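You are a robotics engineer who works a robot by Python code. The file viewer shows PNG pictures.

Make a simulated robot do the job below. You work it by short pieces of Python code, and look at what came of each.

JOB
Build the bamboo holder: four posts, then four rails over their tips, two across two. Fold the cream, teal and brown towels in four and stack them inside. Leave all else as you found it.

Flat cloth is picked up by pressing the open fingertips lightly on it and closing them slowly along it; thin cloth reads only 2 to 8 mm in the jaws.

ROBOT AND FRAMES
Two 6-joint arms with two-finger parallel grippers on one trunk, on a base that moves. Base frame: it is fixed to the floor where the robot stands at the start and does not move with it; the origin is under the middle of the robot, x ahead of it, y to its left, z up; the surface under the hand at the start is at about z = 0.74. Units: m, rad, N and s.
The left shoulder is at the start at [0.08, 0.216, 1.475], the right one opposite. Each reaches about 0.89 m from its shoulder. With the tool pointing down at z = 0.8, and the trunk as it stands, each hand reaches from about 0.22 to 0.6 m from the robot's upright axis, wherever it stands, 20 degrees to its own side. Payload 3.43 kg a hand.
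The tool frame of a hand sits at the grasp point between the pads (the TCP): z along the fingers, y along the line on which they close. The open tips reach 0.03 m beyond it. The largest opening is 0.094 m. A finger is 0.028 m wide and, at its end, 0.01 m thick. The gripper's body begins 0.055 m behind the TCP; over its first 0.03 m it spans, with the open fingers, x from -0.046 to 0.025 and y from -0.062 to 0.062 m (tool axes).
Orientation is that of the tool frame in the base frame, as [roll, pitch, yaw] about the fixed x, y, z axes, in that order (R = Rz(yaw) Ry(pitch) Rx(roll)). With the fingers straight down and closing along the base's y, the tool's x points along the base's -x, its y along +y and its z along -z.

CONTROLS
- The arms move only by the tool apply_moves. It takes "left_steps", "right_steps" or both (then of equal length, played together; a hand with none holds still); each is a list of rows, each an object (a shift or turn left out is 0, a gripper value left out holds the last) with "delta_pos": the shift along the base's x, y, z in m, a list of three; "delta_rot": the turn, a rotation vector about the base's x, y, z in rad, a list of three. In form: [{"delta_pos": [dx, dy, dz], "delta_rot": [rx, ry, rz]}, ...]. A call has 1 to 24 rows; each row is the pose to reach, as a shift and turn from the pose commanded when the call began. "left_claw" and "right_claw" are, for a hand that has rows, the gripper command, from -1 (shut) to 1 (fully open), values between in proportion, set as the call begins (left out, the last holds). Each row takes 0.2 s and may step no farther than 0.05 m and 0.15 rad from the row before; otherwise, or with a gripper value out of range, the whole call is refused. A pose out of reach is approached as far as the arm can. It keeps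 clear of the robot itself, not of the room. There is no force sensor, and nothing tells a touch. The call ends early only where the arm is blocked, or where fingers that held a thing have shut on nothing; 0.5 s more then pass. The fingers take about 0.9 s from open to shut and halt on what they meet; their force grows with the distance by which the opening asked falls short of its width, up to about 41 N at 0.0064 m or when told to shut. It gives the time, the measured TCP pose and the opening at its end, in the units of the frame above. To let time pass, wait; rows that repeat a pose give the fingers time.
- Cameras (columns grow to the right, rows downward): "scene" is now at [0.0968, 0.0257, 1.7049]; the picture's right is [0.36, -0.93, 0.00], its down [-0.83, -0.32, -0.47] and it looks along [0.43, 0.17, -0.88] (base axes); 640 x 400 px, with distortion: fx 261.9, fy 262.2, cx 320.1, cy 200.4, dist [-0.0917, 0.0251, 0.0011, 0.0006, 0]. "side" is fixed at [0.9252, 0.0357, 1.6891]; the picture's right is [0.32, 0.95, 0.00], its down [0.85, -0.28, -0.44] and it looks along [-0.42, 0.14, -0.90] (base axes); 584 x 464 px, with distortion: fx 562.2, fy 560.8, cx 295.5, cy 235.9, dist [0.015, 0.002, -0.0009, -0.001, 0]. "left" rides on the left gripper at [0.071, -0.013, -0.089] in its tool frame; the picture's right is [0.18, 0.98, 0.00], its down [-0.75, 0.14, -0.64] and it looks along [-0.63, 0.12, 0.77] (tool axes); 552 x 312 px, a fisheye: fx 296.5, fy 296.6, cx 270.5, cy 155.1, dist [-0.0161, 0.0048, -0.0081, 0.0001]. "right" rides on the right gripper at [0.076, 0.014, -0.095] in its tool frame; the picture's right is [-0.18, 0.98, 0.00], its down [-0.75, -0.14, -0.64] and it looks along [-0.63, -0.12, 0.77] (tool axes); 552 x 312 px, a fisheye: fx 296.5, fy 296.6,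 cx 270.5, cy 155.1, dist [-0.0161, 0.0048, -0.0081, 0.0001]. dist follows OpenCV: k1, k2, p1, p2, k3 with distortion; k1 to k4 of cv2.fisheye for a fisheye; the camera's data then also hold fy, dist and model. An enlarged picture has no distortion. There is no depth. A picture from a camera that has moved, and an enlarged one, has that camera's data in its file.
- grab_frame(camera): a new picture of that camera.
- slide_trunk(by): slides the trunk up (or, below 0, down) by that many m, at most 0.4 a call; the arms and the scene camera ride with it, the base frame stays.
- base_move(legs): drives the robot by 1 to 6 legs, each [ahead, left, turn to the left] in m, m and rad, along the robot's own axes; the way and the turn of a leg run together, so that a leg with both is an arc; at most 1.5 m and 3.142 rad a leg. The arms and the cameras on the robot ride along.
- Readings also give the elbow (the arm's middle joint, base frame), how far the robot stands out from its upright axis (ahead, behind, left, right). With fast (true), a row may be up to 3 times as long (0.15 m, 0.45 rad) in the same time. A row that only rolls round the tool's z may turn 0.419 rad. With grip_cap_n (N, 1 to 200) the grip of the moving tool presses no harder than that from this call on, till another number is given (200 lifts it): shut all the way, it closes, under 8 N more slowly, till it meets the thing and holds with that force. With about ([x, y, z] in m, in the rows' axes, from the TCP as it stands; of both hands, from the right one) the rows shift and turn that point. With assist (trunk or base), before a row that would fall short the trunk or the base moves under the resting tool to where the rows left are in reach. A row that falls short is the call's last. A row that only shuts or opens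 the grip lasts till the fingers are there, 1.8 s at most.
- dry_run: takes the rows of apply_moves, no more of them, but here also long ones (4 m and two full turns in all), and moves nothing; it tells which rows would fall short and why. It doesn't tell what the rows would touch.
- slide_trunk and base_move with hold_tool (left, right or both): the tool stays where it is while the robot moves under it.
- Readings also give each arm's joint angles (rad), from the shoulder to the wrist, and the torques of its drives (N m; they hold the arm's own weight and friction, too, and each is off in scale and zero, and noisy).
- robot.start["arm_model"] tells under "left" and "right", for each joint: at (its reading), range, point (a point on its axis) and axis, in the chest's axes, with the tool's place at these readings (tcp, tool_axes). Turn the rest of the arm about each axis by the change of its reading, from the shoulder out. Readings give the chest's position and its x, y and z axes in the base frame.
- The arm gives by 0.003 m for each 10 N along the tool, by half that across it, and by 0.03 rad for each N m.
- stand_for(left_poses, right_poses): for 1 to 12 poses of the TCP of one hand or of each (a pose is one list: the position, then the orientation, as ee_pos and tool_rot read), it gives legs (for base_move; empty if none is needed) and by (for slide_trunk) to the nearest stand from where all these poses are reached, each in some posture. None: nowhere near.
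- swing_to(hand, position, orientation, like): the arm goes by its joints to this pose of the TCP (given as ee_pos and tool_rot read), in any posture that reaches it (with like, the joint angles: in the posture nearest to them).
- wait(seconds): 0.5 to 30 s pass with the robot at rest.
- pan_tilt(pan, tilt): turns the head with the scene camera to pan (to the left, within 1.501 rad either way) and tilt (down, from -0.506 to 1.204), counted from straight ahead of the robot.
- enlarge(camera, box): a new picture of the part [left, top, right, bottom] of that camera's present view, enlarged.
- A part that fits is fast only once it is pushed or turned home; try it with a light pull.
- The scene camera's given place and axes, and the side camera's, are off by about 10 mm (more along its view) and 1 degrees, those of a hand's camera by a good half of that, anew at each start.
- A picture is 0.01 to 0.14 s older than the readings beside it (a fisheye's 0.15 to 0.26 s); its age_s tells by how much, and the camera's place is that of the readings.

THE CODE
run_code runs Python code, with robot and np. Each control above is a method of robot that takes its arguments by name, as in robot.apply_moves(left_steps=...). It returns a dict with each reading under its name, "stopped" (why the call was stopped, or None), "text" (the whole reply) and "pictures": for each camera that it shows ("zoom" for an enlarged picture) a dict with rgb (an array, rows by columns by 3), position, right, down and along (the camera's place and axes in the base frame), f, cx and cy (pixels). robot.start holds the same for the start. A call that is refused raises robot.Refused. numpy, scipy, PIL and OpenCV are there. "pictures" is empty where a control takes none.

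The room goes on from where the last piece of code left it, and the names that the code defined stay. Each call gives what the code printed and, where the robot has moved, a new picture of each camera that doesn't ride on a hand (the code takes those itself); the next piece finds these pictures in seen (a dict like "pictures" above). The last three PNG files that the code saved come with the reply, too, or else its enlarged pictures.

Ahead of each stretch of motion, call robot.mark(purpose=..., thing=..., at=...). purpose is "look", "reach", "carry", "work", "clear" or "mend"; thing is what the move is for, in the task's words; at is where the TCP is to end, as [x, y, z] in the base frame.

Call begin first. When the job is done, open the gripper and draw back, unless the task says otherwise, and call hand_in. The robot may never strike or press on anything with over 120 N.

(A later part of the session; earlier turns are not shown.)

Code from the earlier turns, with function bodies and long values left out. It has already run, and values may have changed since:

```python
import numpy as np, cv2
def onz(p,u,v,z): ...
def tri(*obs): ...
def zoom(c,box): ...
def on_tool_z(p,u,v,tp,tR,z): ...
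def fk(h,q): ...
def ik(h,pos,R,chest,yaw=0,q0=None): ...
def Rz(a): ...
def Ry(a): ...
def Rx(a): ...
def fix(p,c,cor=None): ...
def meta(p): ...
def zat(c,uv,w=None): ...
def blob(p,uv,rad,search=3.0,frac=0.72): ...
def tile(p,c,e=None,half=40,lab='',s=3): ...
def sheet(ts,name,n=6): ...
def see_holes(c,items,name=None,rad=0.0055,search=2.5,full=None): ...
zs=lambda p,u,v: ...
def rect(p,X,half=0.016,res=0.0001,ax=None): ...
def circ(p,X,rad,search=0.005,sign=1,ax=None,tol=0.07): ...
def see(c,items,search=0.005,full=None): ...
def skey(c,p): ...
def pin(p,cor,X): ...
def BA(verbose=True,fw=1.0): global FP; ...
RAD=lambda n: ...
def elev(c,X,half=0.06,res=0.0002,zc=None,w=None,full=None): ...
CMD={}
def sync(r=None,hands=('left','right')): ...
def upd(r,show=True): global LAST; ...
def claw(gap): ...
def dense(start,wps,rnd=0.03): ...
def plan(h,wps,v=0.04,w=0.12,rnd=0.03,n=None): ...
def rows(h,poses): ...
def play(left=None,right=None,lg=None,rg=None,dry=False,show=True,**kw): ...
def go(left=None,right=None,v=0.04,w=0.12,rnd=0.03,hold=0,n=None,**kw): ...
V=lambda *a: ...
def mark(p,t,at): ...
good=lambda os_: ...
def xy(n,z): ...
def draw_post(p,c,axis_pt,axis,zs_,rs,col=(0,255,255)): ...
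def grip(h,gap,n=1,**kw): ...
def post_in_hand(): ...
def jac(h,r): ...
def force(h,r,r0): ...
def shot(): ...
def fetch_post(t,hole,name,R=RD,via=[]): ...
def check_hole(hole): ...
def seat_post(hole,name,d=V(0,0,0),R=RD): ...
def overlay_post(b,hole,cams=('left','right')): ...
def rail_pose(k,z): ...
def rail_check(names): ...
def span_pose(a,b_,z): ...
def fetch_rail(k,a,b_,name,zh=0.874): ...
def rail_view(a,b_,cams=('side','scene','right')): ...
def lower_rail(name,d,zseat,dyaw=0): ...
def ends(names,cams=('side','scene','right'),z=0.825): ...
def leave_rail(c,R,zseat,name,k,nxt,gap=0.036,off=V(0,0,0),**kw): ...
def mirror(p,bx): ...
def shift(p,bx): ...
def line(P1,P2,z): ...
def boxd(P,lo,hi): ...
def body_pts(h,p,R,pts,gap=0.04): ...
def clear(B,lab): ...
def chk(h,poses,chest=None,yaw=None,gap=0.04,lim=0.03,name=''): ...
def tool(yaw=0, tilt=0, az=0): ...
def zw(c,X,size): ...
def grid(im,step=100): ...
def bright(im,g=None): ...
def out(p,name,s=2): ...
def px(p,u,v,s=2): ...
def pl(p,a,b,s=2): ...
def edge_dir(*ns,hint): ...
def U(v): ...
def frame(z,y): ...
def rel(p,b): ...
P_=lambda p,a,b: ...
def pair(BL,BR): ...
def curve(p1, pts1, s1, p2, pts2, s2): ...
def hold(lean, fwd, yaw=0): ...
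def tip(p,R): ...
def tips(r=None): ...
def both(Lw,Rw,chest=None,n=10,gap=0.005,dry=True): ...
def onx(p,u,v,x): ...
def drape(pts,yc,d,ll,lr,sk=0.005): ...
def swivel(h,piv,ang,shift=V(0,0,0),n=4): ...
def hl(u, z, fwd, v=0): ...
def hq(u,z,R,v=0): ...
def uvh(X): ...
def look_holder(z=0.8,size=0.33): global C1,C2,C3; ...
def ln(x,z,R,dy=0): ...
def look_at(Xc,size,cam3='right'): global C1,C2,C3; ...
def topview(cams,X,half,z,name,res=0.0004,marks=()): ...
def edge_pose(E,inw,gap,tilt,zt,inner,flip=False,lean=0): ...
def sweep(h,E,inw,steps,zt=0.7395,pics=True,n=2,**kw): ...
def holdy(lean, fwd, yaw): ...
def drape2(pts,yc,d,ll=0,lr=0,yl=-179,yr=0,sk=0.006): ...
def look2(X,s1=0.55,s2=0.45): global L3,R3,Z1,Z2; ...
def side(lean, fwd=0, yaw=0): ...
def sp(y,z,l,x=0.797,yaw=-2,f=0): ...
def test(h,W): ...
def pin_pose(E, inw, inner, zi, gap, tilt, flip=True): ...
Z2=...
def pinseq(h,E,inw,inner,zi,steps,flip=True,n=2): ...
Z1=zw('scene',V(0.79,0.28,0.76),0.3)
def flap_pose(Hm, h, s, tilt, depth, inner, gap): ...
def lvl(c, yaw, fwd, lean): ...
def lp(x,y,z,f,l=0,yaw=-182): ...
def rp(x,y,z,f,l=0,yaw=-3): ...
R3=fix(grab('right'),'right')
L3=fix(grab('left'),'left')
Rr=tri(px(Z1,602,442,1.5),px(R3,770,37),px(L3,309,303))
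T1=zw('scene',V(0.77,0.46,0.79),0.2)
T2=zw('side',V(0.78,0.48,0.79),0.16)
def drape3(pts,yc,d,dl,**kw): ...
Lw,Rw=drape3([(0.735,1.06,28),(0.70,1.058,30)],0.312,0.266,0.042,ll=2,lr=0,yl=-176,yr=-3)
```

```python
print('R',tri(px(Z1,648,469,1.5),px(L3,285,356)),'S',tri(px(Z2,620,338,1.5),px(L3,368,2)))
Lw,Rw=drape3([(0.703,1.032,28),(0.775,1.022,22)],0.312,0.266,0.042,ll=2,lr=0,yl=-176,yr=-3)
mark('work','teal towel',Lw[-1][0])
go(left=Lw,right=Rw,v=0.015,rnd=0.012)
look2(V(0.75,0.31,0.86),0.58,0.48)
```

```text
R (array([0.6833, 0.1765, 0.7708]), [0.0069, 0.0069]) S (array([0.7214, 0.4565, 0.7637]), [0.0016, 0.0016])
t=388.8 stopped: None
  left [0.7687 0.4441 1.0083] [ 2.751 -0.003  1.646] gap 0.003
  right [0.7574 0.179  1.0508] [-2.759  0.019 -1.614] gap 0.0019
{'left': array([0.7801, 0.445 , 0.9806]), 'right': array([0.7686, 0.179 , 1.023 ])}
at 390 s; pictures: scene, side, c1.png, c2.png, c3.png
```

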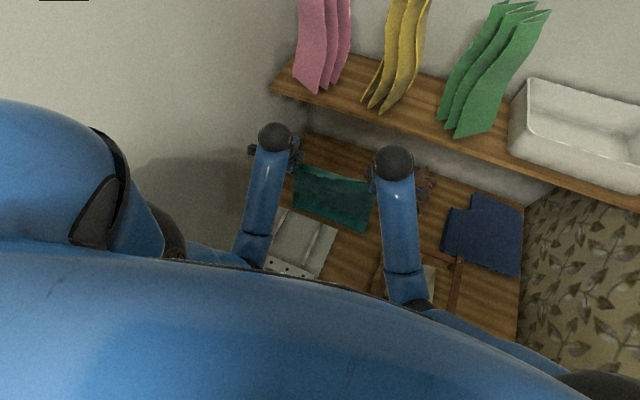

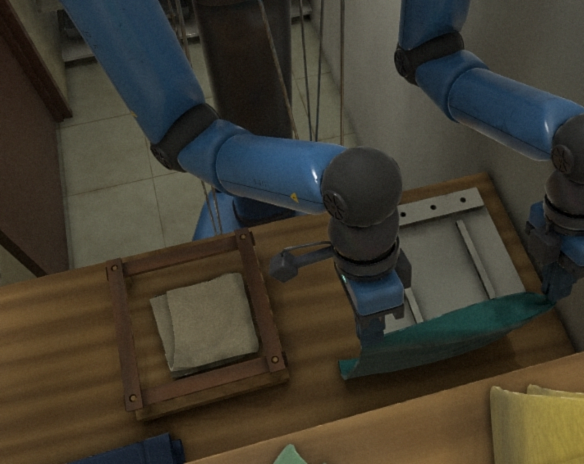

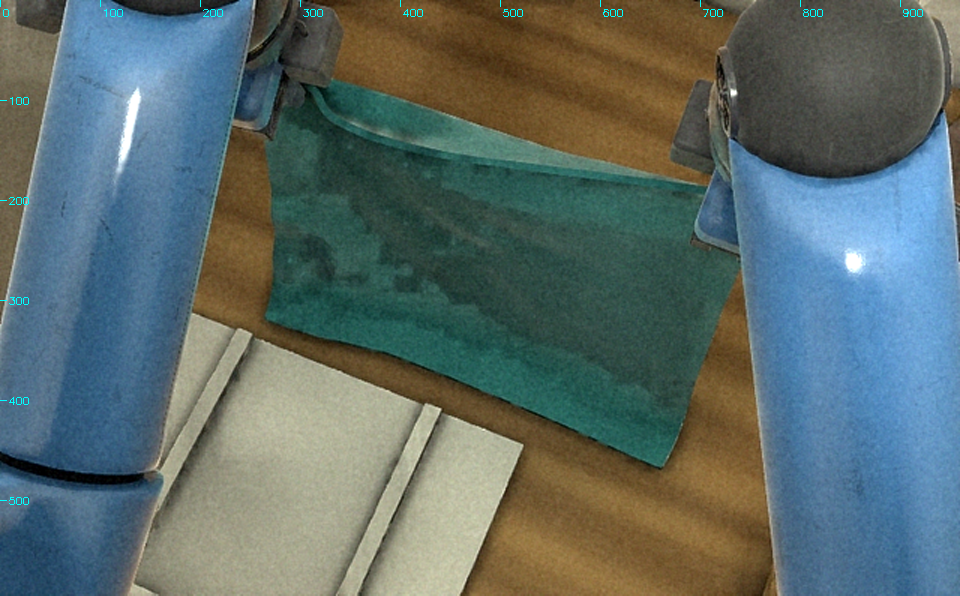

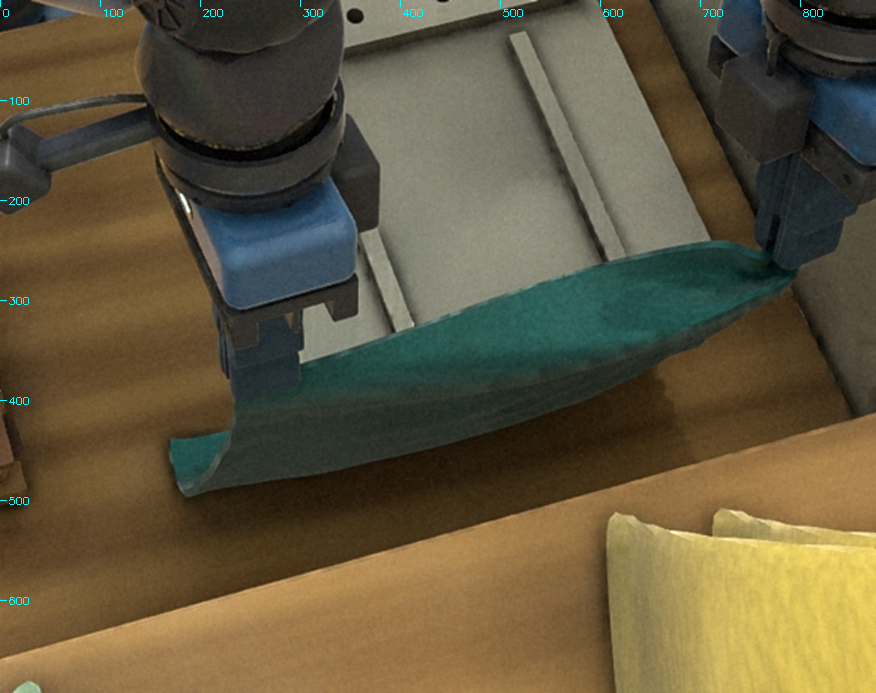

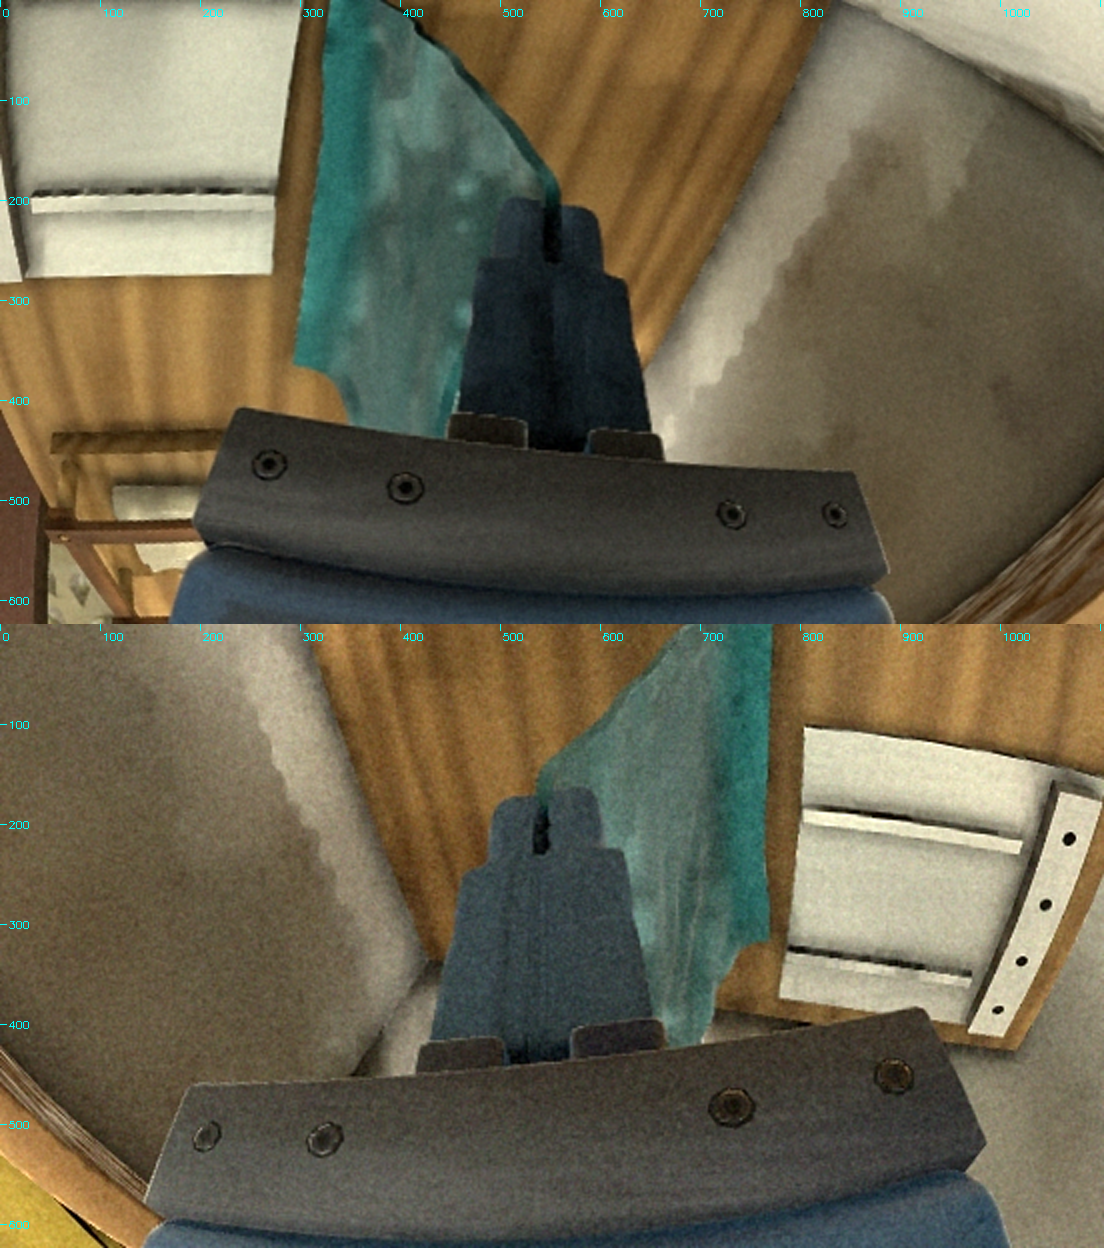

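```python
A=onz(*px(Z1,662,467,1.5),0.745);B=onz(*px(Z1,266,319,1.5),0.745);print(A,B,np.linalg.norm(A-B))
def arc(L,half=0.146):
    k=(L-half)/0.119;dz=L-0.265
    return [(0.08,0.925+dz),(half+0.012,0.848+dz)]+[(half+(a-0.146)*k,0.745+(z-0.745)*k) for a,z in((0.13,0.832),(0.075,0.80),(0.036,0.778))]
u=U(V(B[1]-A[1],-(B[0]-A[0]),0));v_=U(B-A);print(u)
def hp(P,a,z,inset): return P*V(1,1,0)+u*a+v_*inset+V(0,0,z)
W_=np.linalg.norm(A-B);ins=(W_-0.266)/2
aL=arc(0.255);aR=arc(0.288)
Lw=[lp(*hp(B,a,z,-ins),f,l,-177) for (a,z),f,l in zip(aL,(24,26,28,35,40),(3,4,4,2,0))]
Rw=[rp(*hp(A,a,z,ins),f,l,-3) for (a,z),f,l in zip(aR,(25,28,28,30,30),(0,0,0,-4,-8))]
PL=plan('left',Lw,n=20);PR=plan('right',Rw,n=20)
print([round(float(np.linalg.norm(a[0]+0.03*a[1][:,2]-b[0]-0.03*b[1][:,2])),3) for a,b in zip(PL,PR)])
ok=both(Lw,Rw,n=20)
```

```text
[0.7295 0.1723 0.745 ] [0.7409 0.4611 0.745 ] 0.288959358777464
[ 0.9992 -0.0396  0.    ]
[0.269, 0.269, 0.269, 0.268, 0.268, 0.268, 0.268, 0.268, 0.267, 0.267, 0.267, 0.267, 0.267, 0.267, 0.267, 0.267, 0.267, 0.268, 0.268, 0.268]
 left ik err 0.000 q end [ 0.14 -0.13  0.    1.5   0.14 -0.68 -1.73] {'lwall': (0.01, 'cam')}
 right ik err 0.000 q end [-0.7   0.07  0.    1.38 -0.48 -1.17 -0.66] {}
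  arms apart 0.126 at 19
every row is in reach
at 390 s; pictures: scene, side
```

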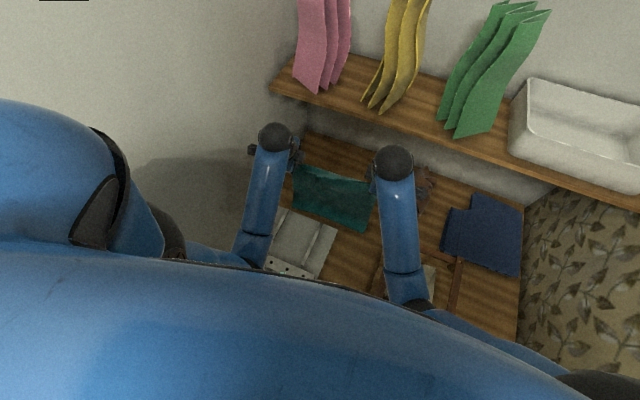

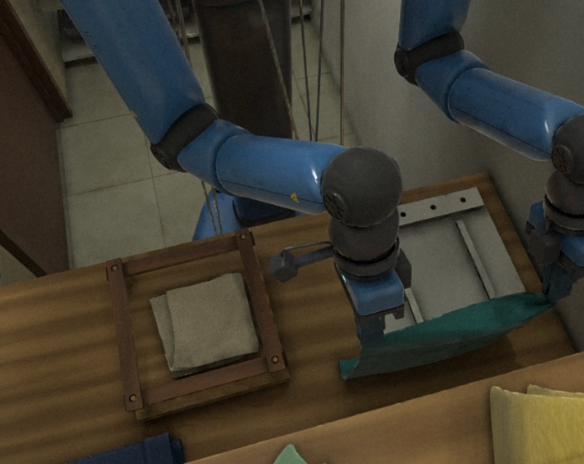

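```python
Lw=[lp(*hp(B,a,z,-0.0145),f,l,-177) for (a,z),f,l in zip(aL,(24,26,28,35,40),(3,4,4,2,0))]
Rw=[rp(*hp(A,a,z,0.009),f,l,-3) for (a,z),f,l in zip(aR,(25,28,28,30,30),(0,0,0,-4,-8))]
mark('work','teal towel',Lw[-1][0])
go(left=Lw,right=Rw,v=0.022,rnd=0.012)
look2(V(0.79,0.31,0.76))
```

```text
t=394.1 stopped: None
  left [0.7658 0.4449 0.7991] [2.443 0.031 1.613] gap 0.0028
  right [0.7294 0.1849 0.8114] [-2.609 -0.094 -1.679] gap 0.0019
{'left': array([0.7851, 0.445 , 0.7761]), 'right': array([0.7443, 0.1808, 0.7857])}
at 394 s; pictures: scene, side, c1.png, c2.png, c3.png
```

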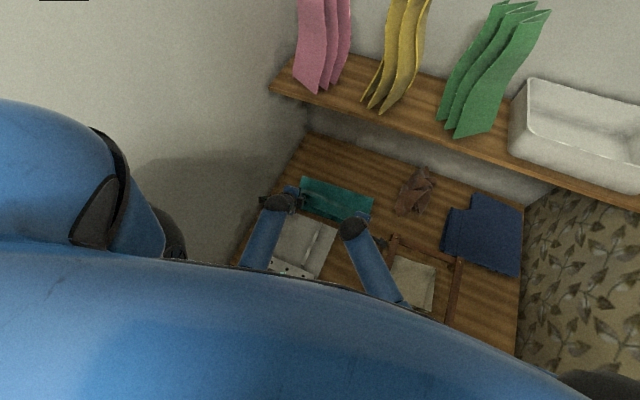

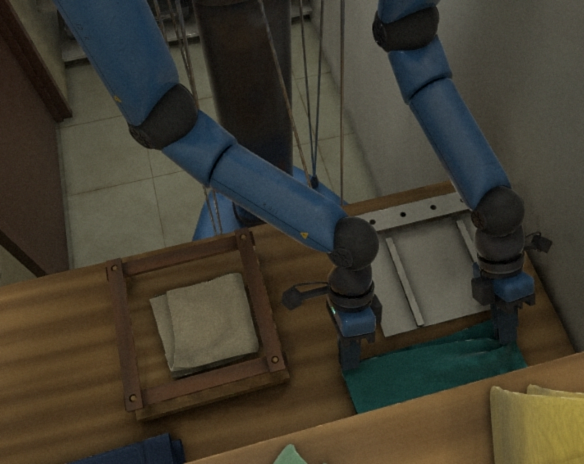

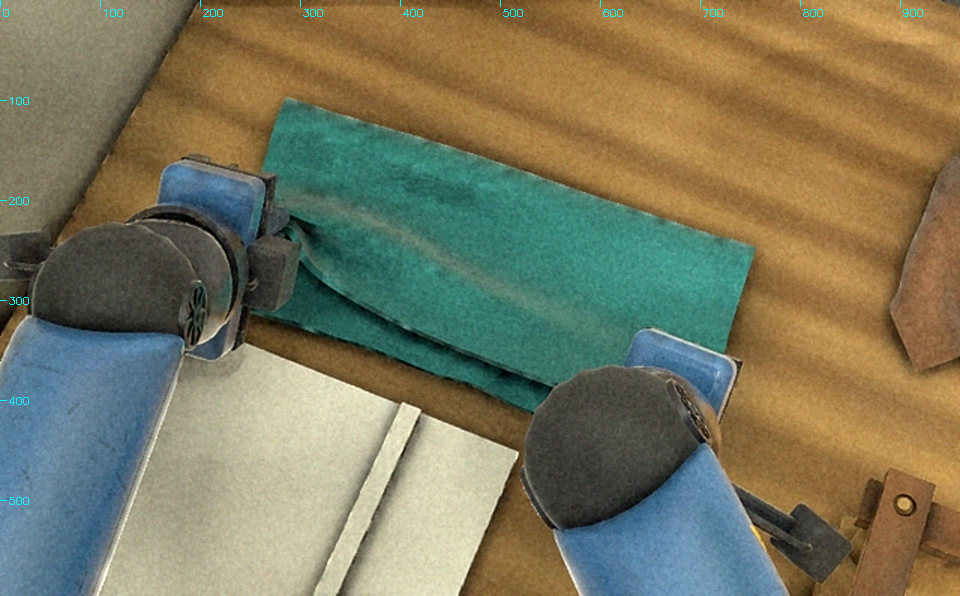

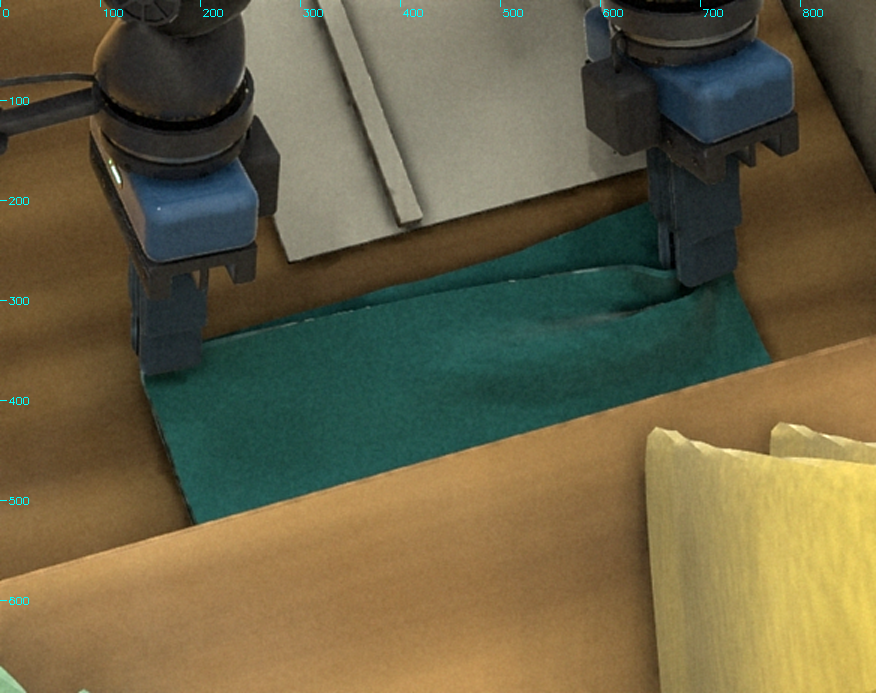

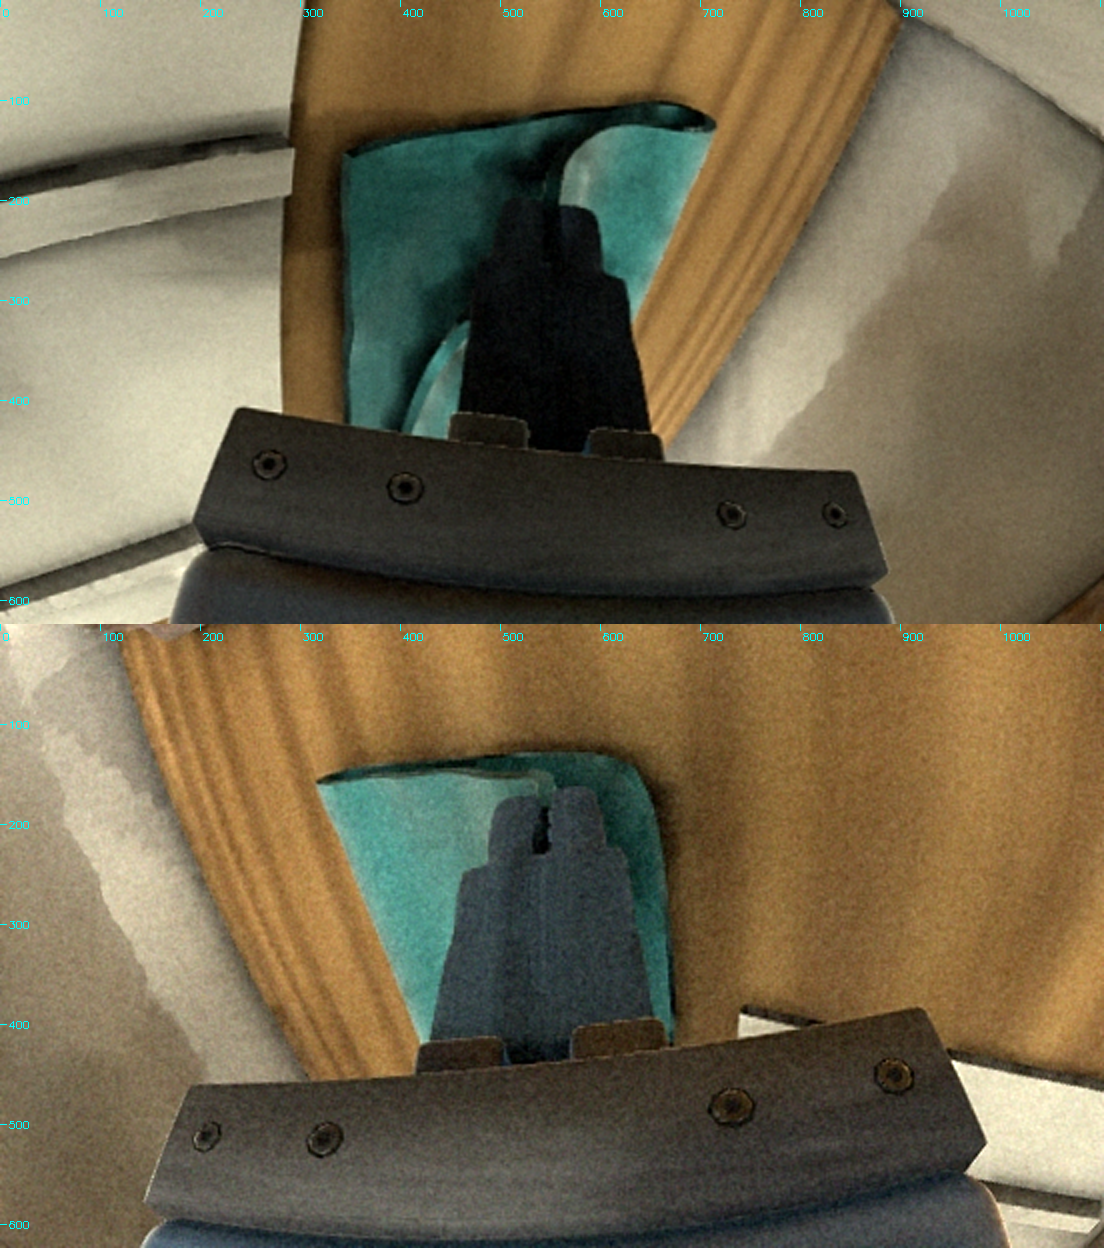

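```python
FL=tri(px(Z1,286,97,1.5),px(L3,717,124))[0];FR=tri(px(Z1,756,245,1.5),px(R3,316,158))[0]
B=onz(*px(L3,346,157),0.745);print(FL,FR,B,onz(*px(R3,640,140),0.747),onz(*px(R3,668,260),0.745),onz(*px(R3,590,128),0.745))
print(np.linalg.norm(FL-B),np.linalg.norm(FR-A))
print('top hem');curve(Z1,[(305,265),(350,300),(420,336),(500,368)],1.5,Z2,[(670,272),(625,265),(560,273),(450,293),(330,316),(205,341)],1.5)
out(zoom('right',[230,30,370,170]),'c3.png',1.5)
```

```text
[0.8805 0.4689 0.7586] [0.8824 0.1699 0.7542] [0.7391 0.464  0.745 ] [0.7367 0.1738 0.747 ] [0.7348 0.2139 0.745 ] [0.7533 0.1703 0.745 ]
0.1420531080733003 0.15319207665420811
top hem
   (305, 265) [0.7721 0.4144 0.7672] [0.0003, 0.0003] [623. 265.]
   (350, 300) [0.764  0.3842 0.7586] [0.0004, 0.0004] [557. 274.]
   (420, 336) [0.7569 0.3379 0.7562] [0.0003, 0.0003] [463. 291.]
   (500, 368) [0.7513 0.2883 0.7616] [0.0002, 0.0002] [370. 308.]
at 394 s; pictures: c3.png
```

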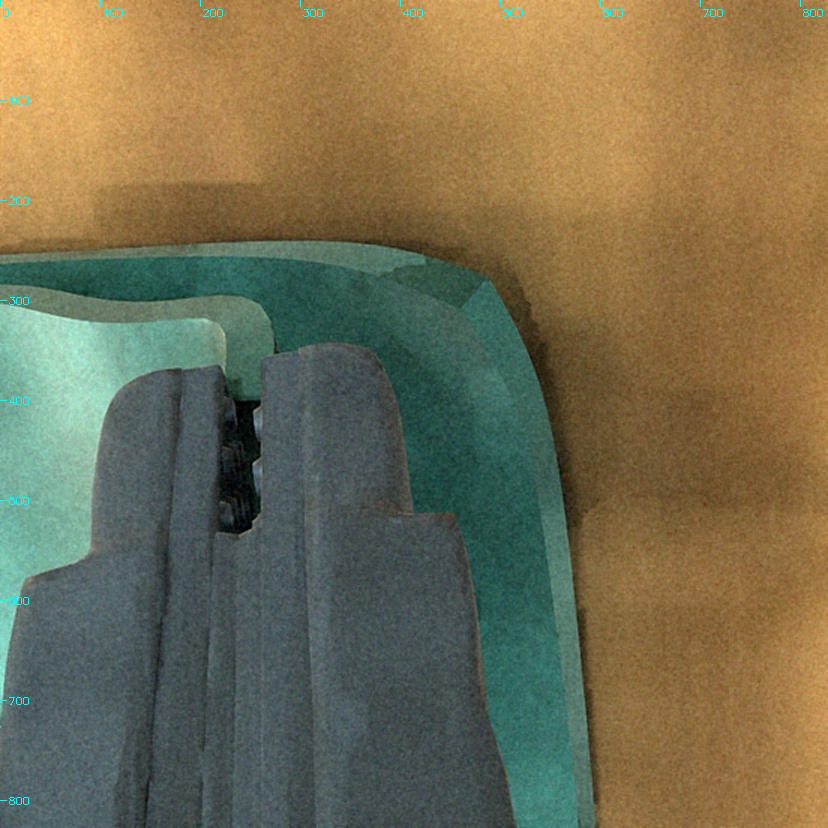

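```python
print(tips())
```

```text
{'left': array([0.7851, 0.445 , 0.7761]), 'right': array([0.7443, 0.1808, 0.7857])}
at 394 s; pictures: none, as the robot has not moved
```

```python
Lw=[lp(0.772,0.447,0.767,40,0,-177)];Rw=[rp(0.734,0.181,0.767,30,-8)]
print(both(Lw,Rw,n=3))
look2(V(0.8,0.3,0.76),0.55,0.5)
```

```text
left ik err 0.000 q end [ 0.15 -0.16  0.    1.5   0.15 -0.65 -1.74] {'lwall': (0.011, 'cam')}
 right ik err 0.000 q end [-0.72  0.05  0.    1.34 -0.49 -1.13 -0.61] {'holder': (0.023, 'cam')}
  arms apart 0.127 at 0
every row is in reach
True
{'left': array([0.7851, 0.445 , 0.7761]), 'right': array([0.7443, 0.1808, 0.7857])}
at 394 s; pictures: scene, side, c1.png, c2.png, c3.png
```

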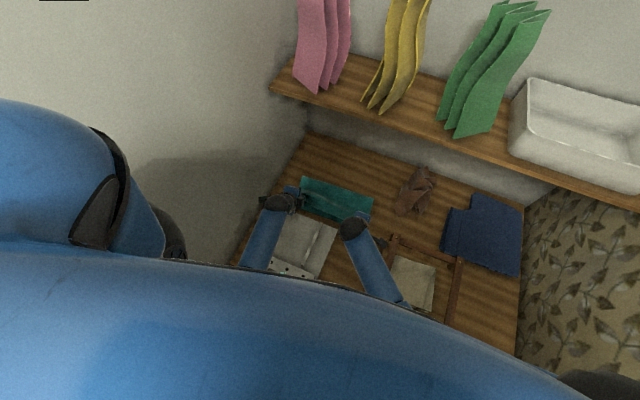

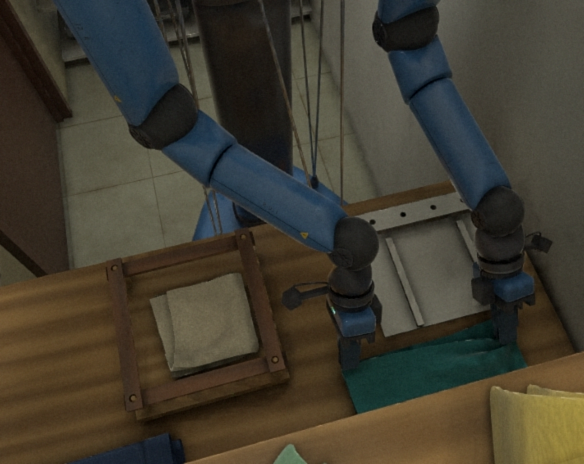

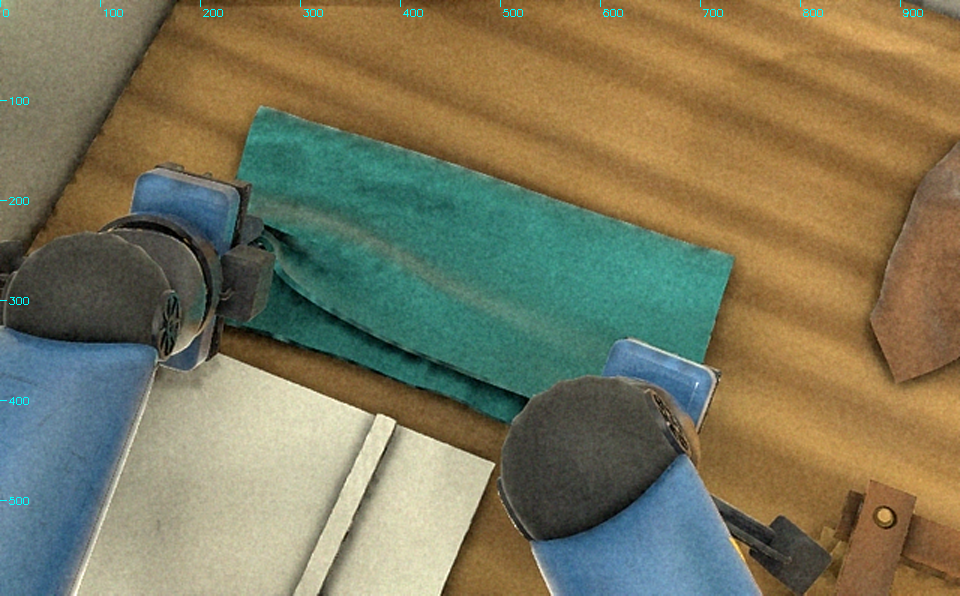

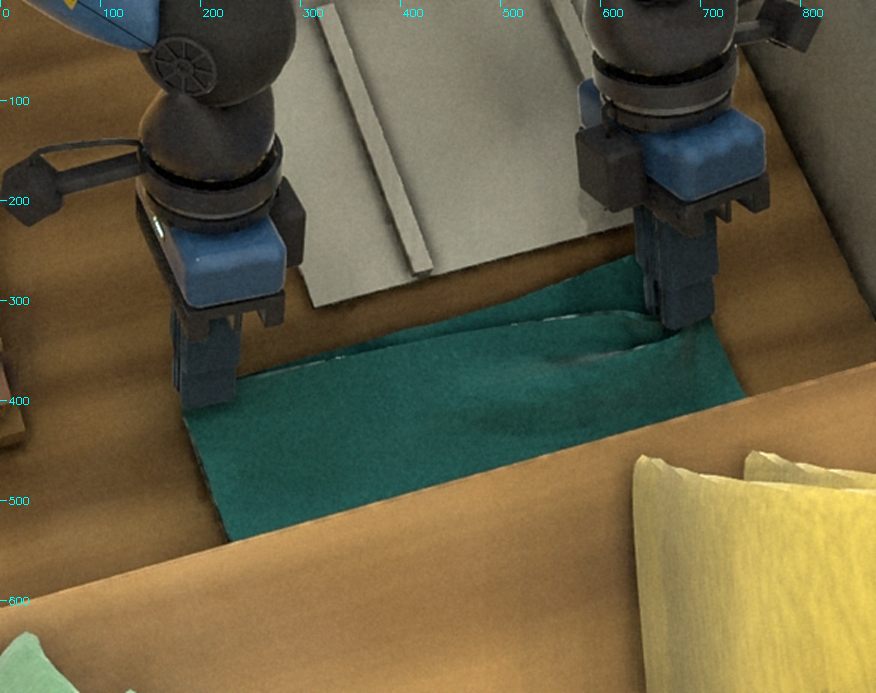

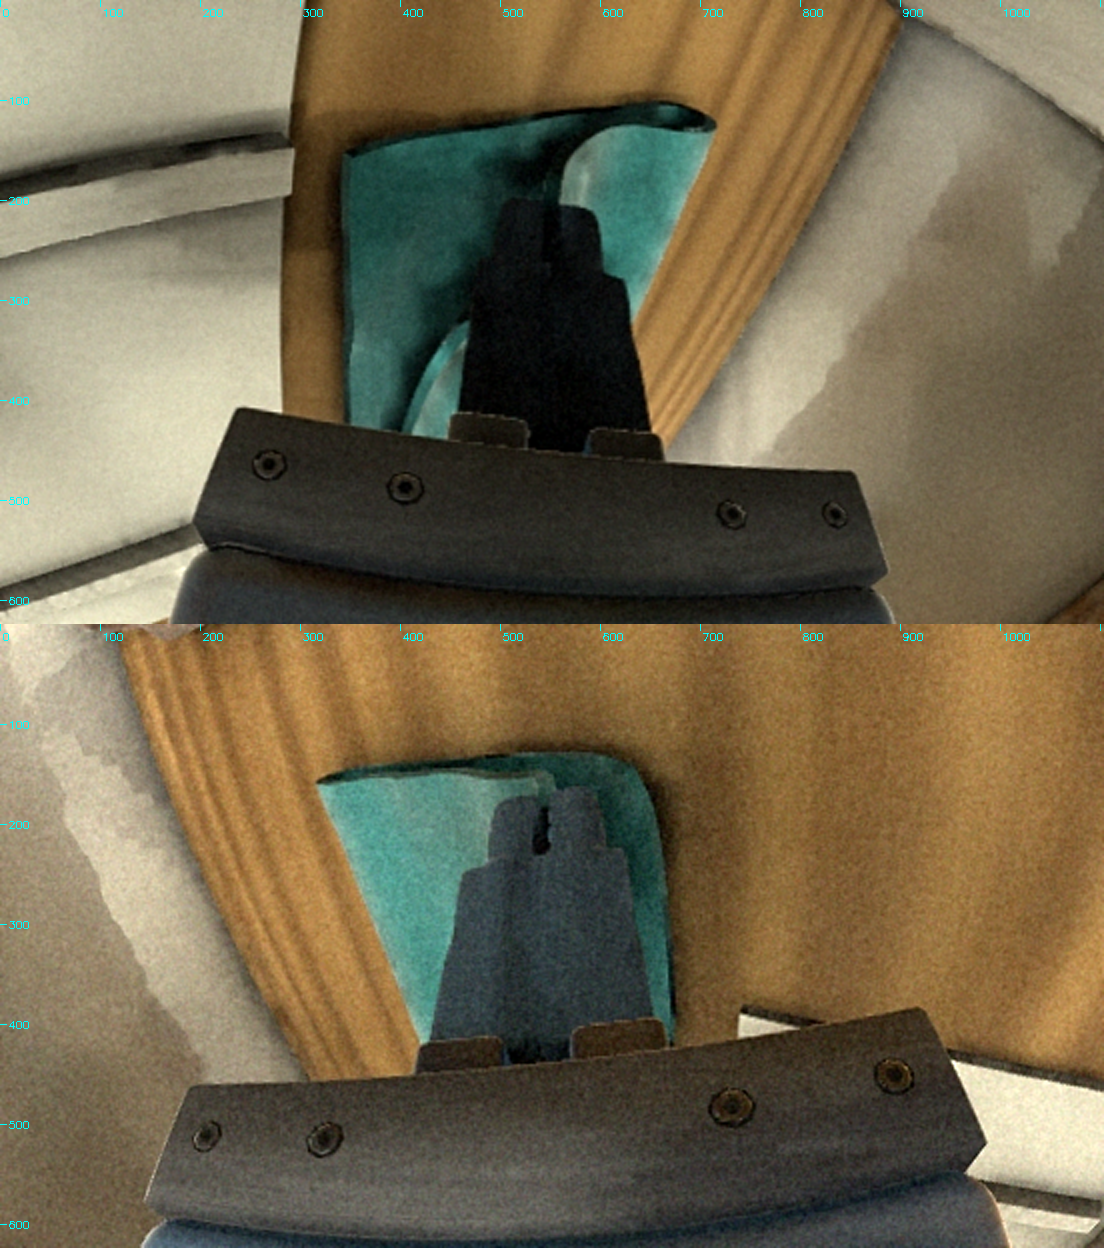

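```python
mark('work','teal towel',[0.753,0.314,0.79])
go(left=Lw,right=Rw,n=2)
look2(V(0.8,0.3,0.76),0.55,0.5)
```

```text
t=395.2 stopped: None
  left [0.7517 0.4471 0.7899] [2.443 0.031 1.613] gap 0.0028
  right [0.719  0.1854 0.7936] [-2.611 -0.094 -1.679] gap 0.0019
{'left': array([0.771 , 0.4472, 0.7669]), 'right': array([0.7338, 0.1813, 0.7678])}
at 395 s; pictures: scene, side, c1.png, c2.png, c3.png
```

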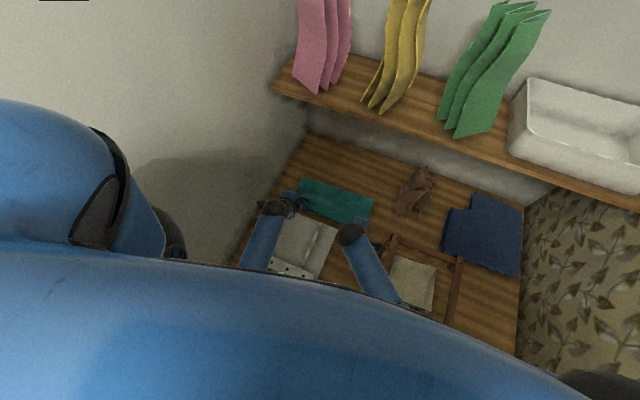

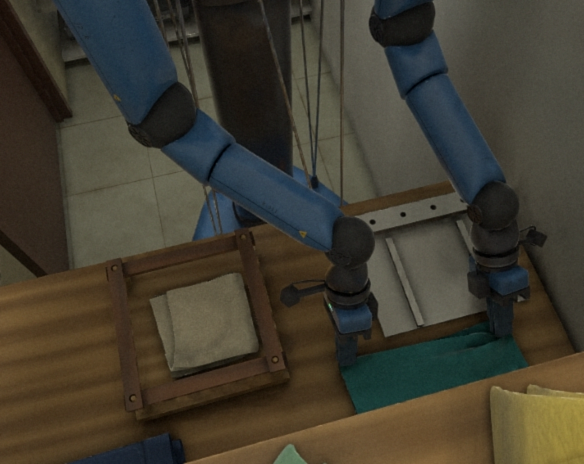

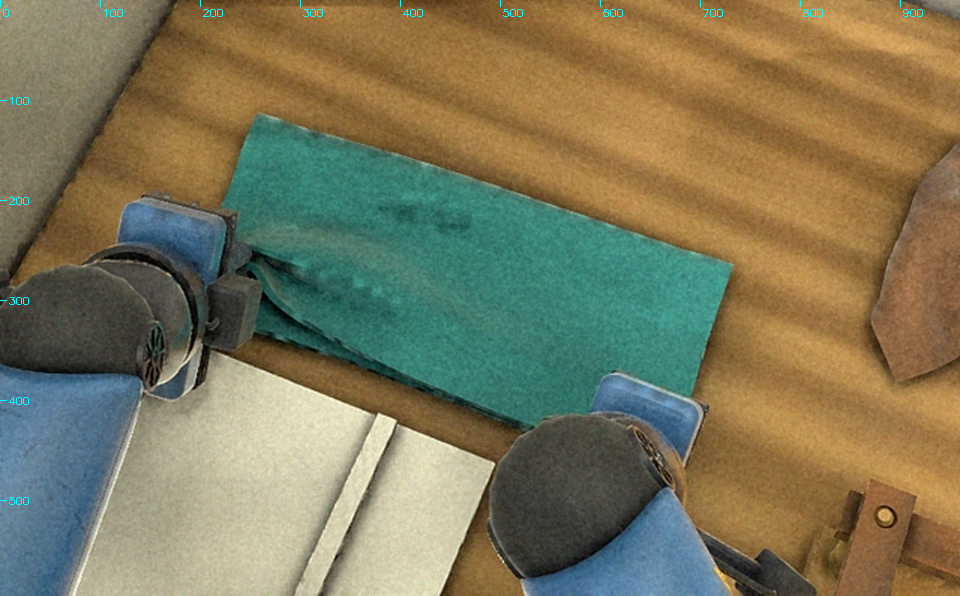

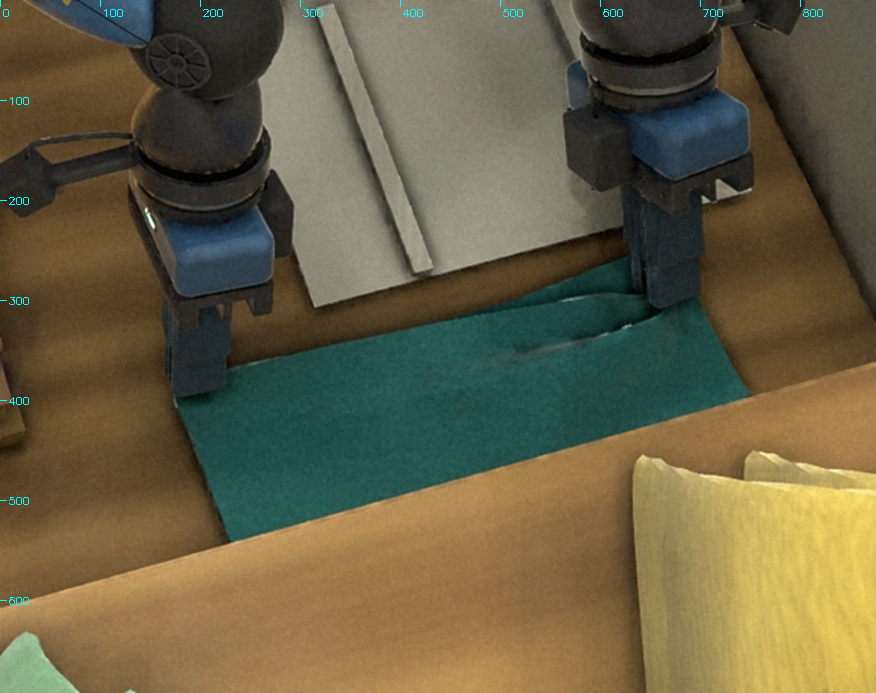

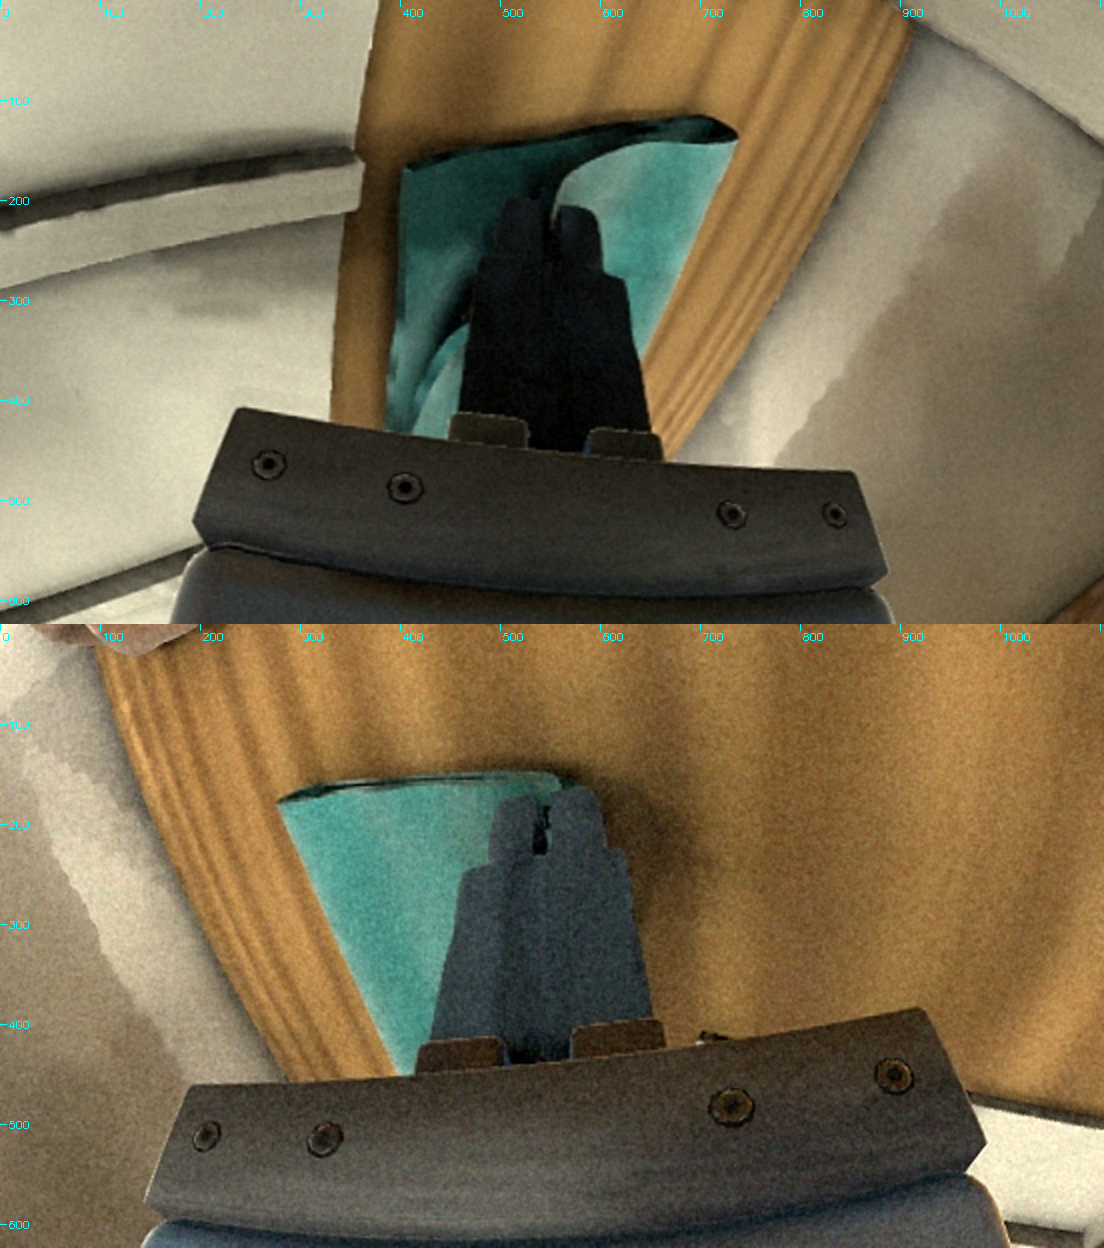

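```python
mark('clear','teal towel',[0.71,0.316,0.825])
Lw=[(CMD['left'][0]-0.04*CMD['left'][1][:,2]+V(0,0,0.004),CMD['left'][1])]
Rw=[(CMD['right'][0]-0.035*CMD['right'][1][:,2]+V(0,0,0.008),CMD['right'][1])]
if both(Lw,Rw,n=3,gap=0.024):
    play(left=[CMD['left']]*2,right=[CMD['right']]*2,lg=0.024,rg=0.024,show=False)
    go(left=Lw,right=Rw,n=3)
    look2(V(0.8,0.3,0.76),0.55,0.5)
```

```text
left ik err 0.000 q end [ 0.16 -0.26  0.    1.7   0.14 -0.75 -1.74] {'lwall': (0.012, 'cam')}
 right ik err 0.000 q end [-0.76 -0.    0.    1.52 -0.48 -1.26 -0.64] {}
  arms apart 0.125 at 2
every row is in reach
t=397.3 stopped: None
  left [0.7266 0.4474 0.8249] [2.445 0.031 1.613] gap 0.0238
  right [0.7016 0.1908 0.8311] [-2.611 -0.094 -1.688] gap 0.0239
{'left': array([0.7459, 0.4475, 0.8019]), 'right': array([0.7164, 0.1866, 0.8053])}
at 397 s; pictures: scene, side, c1.png, c2.png, c3.png
```

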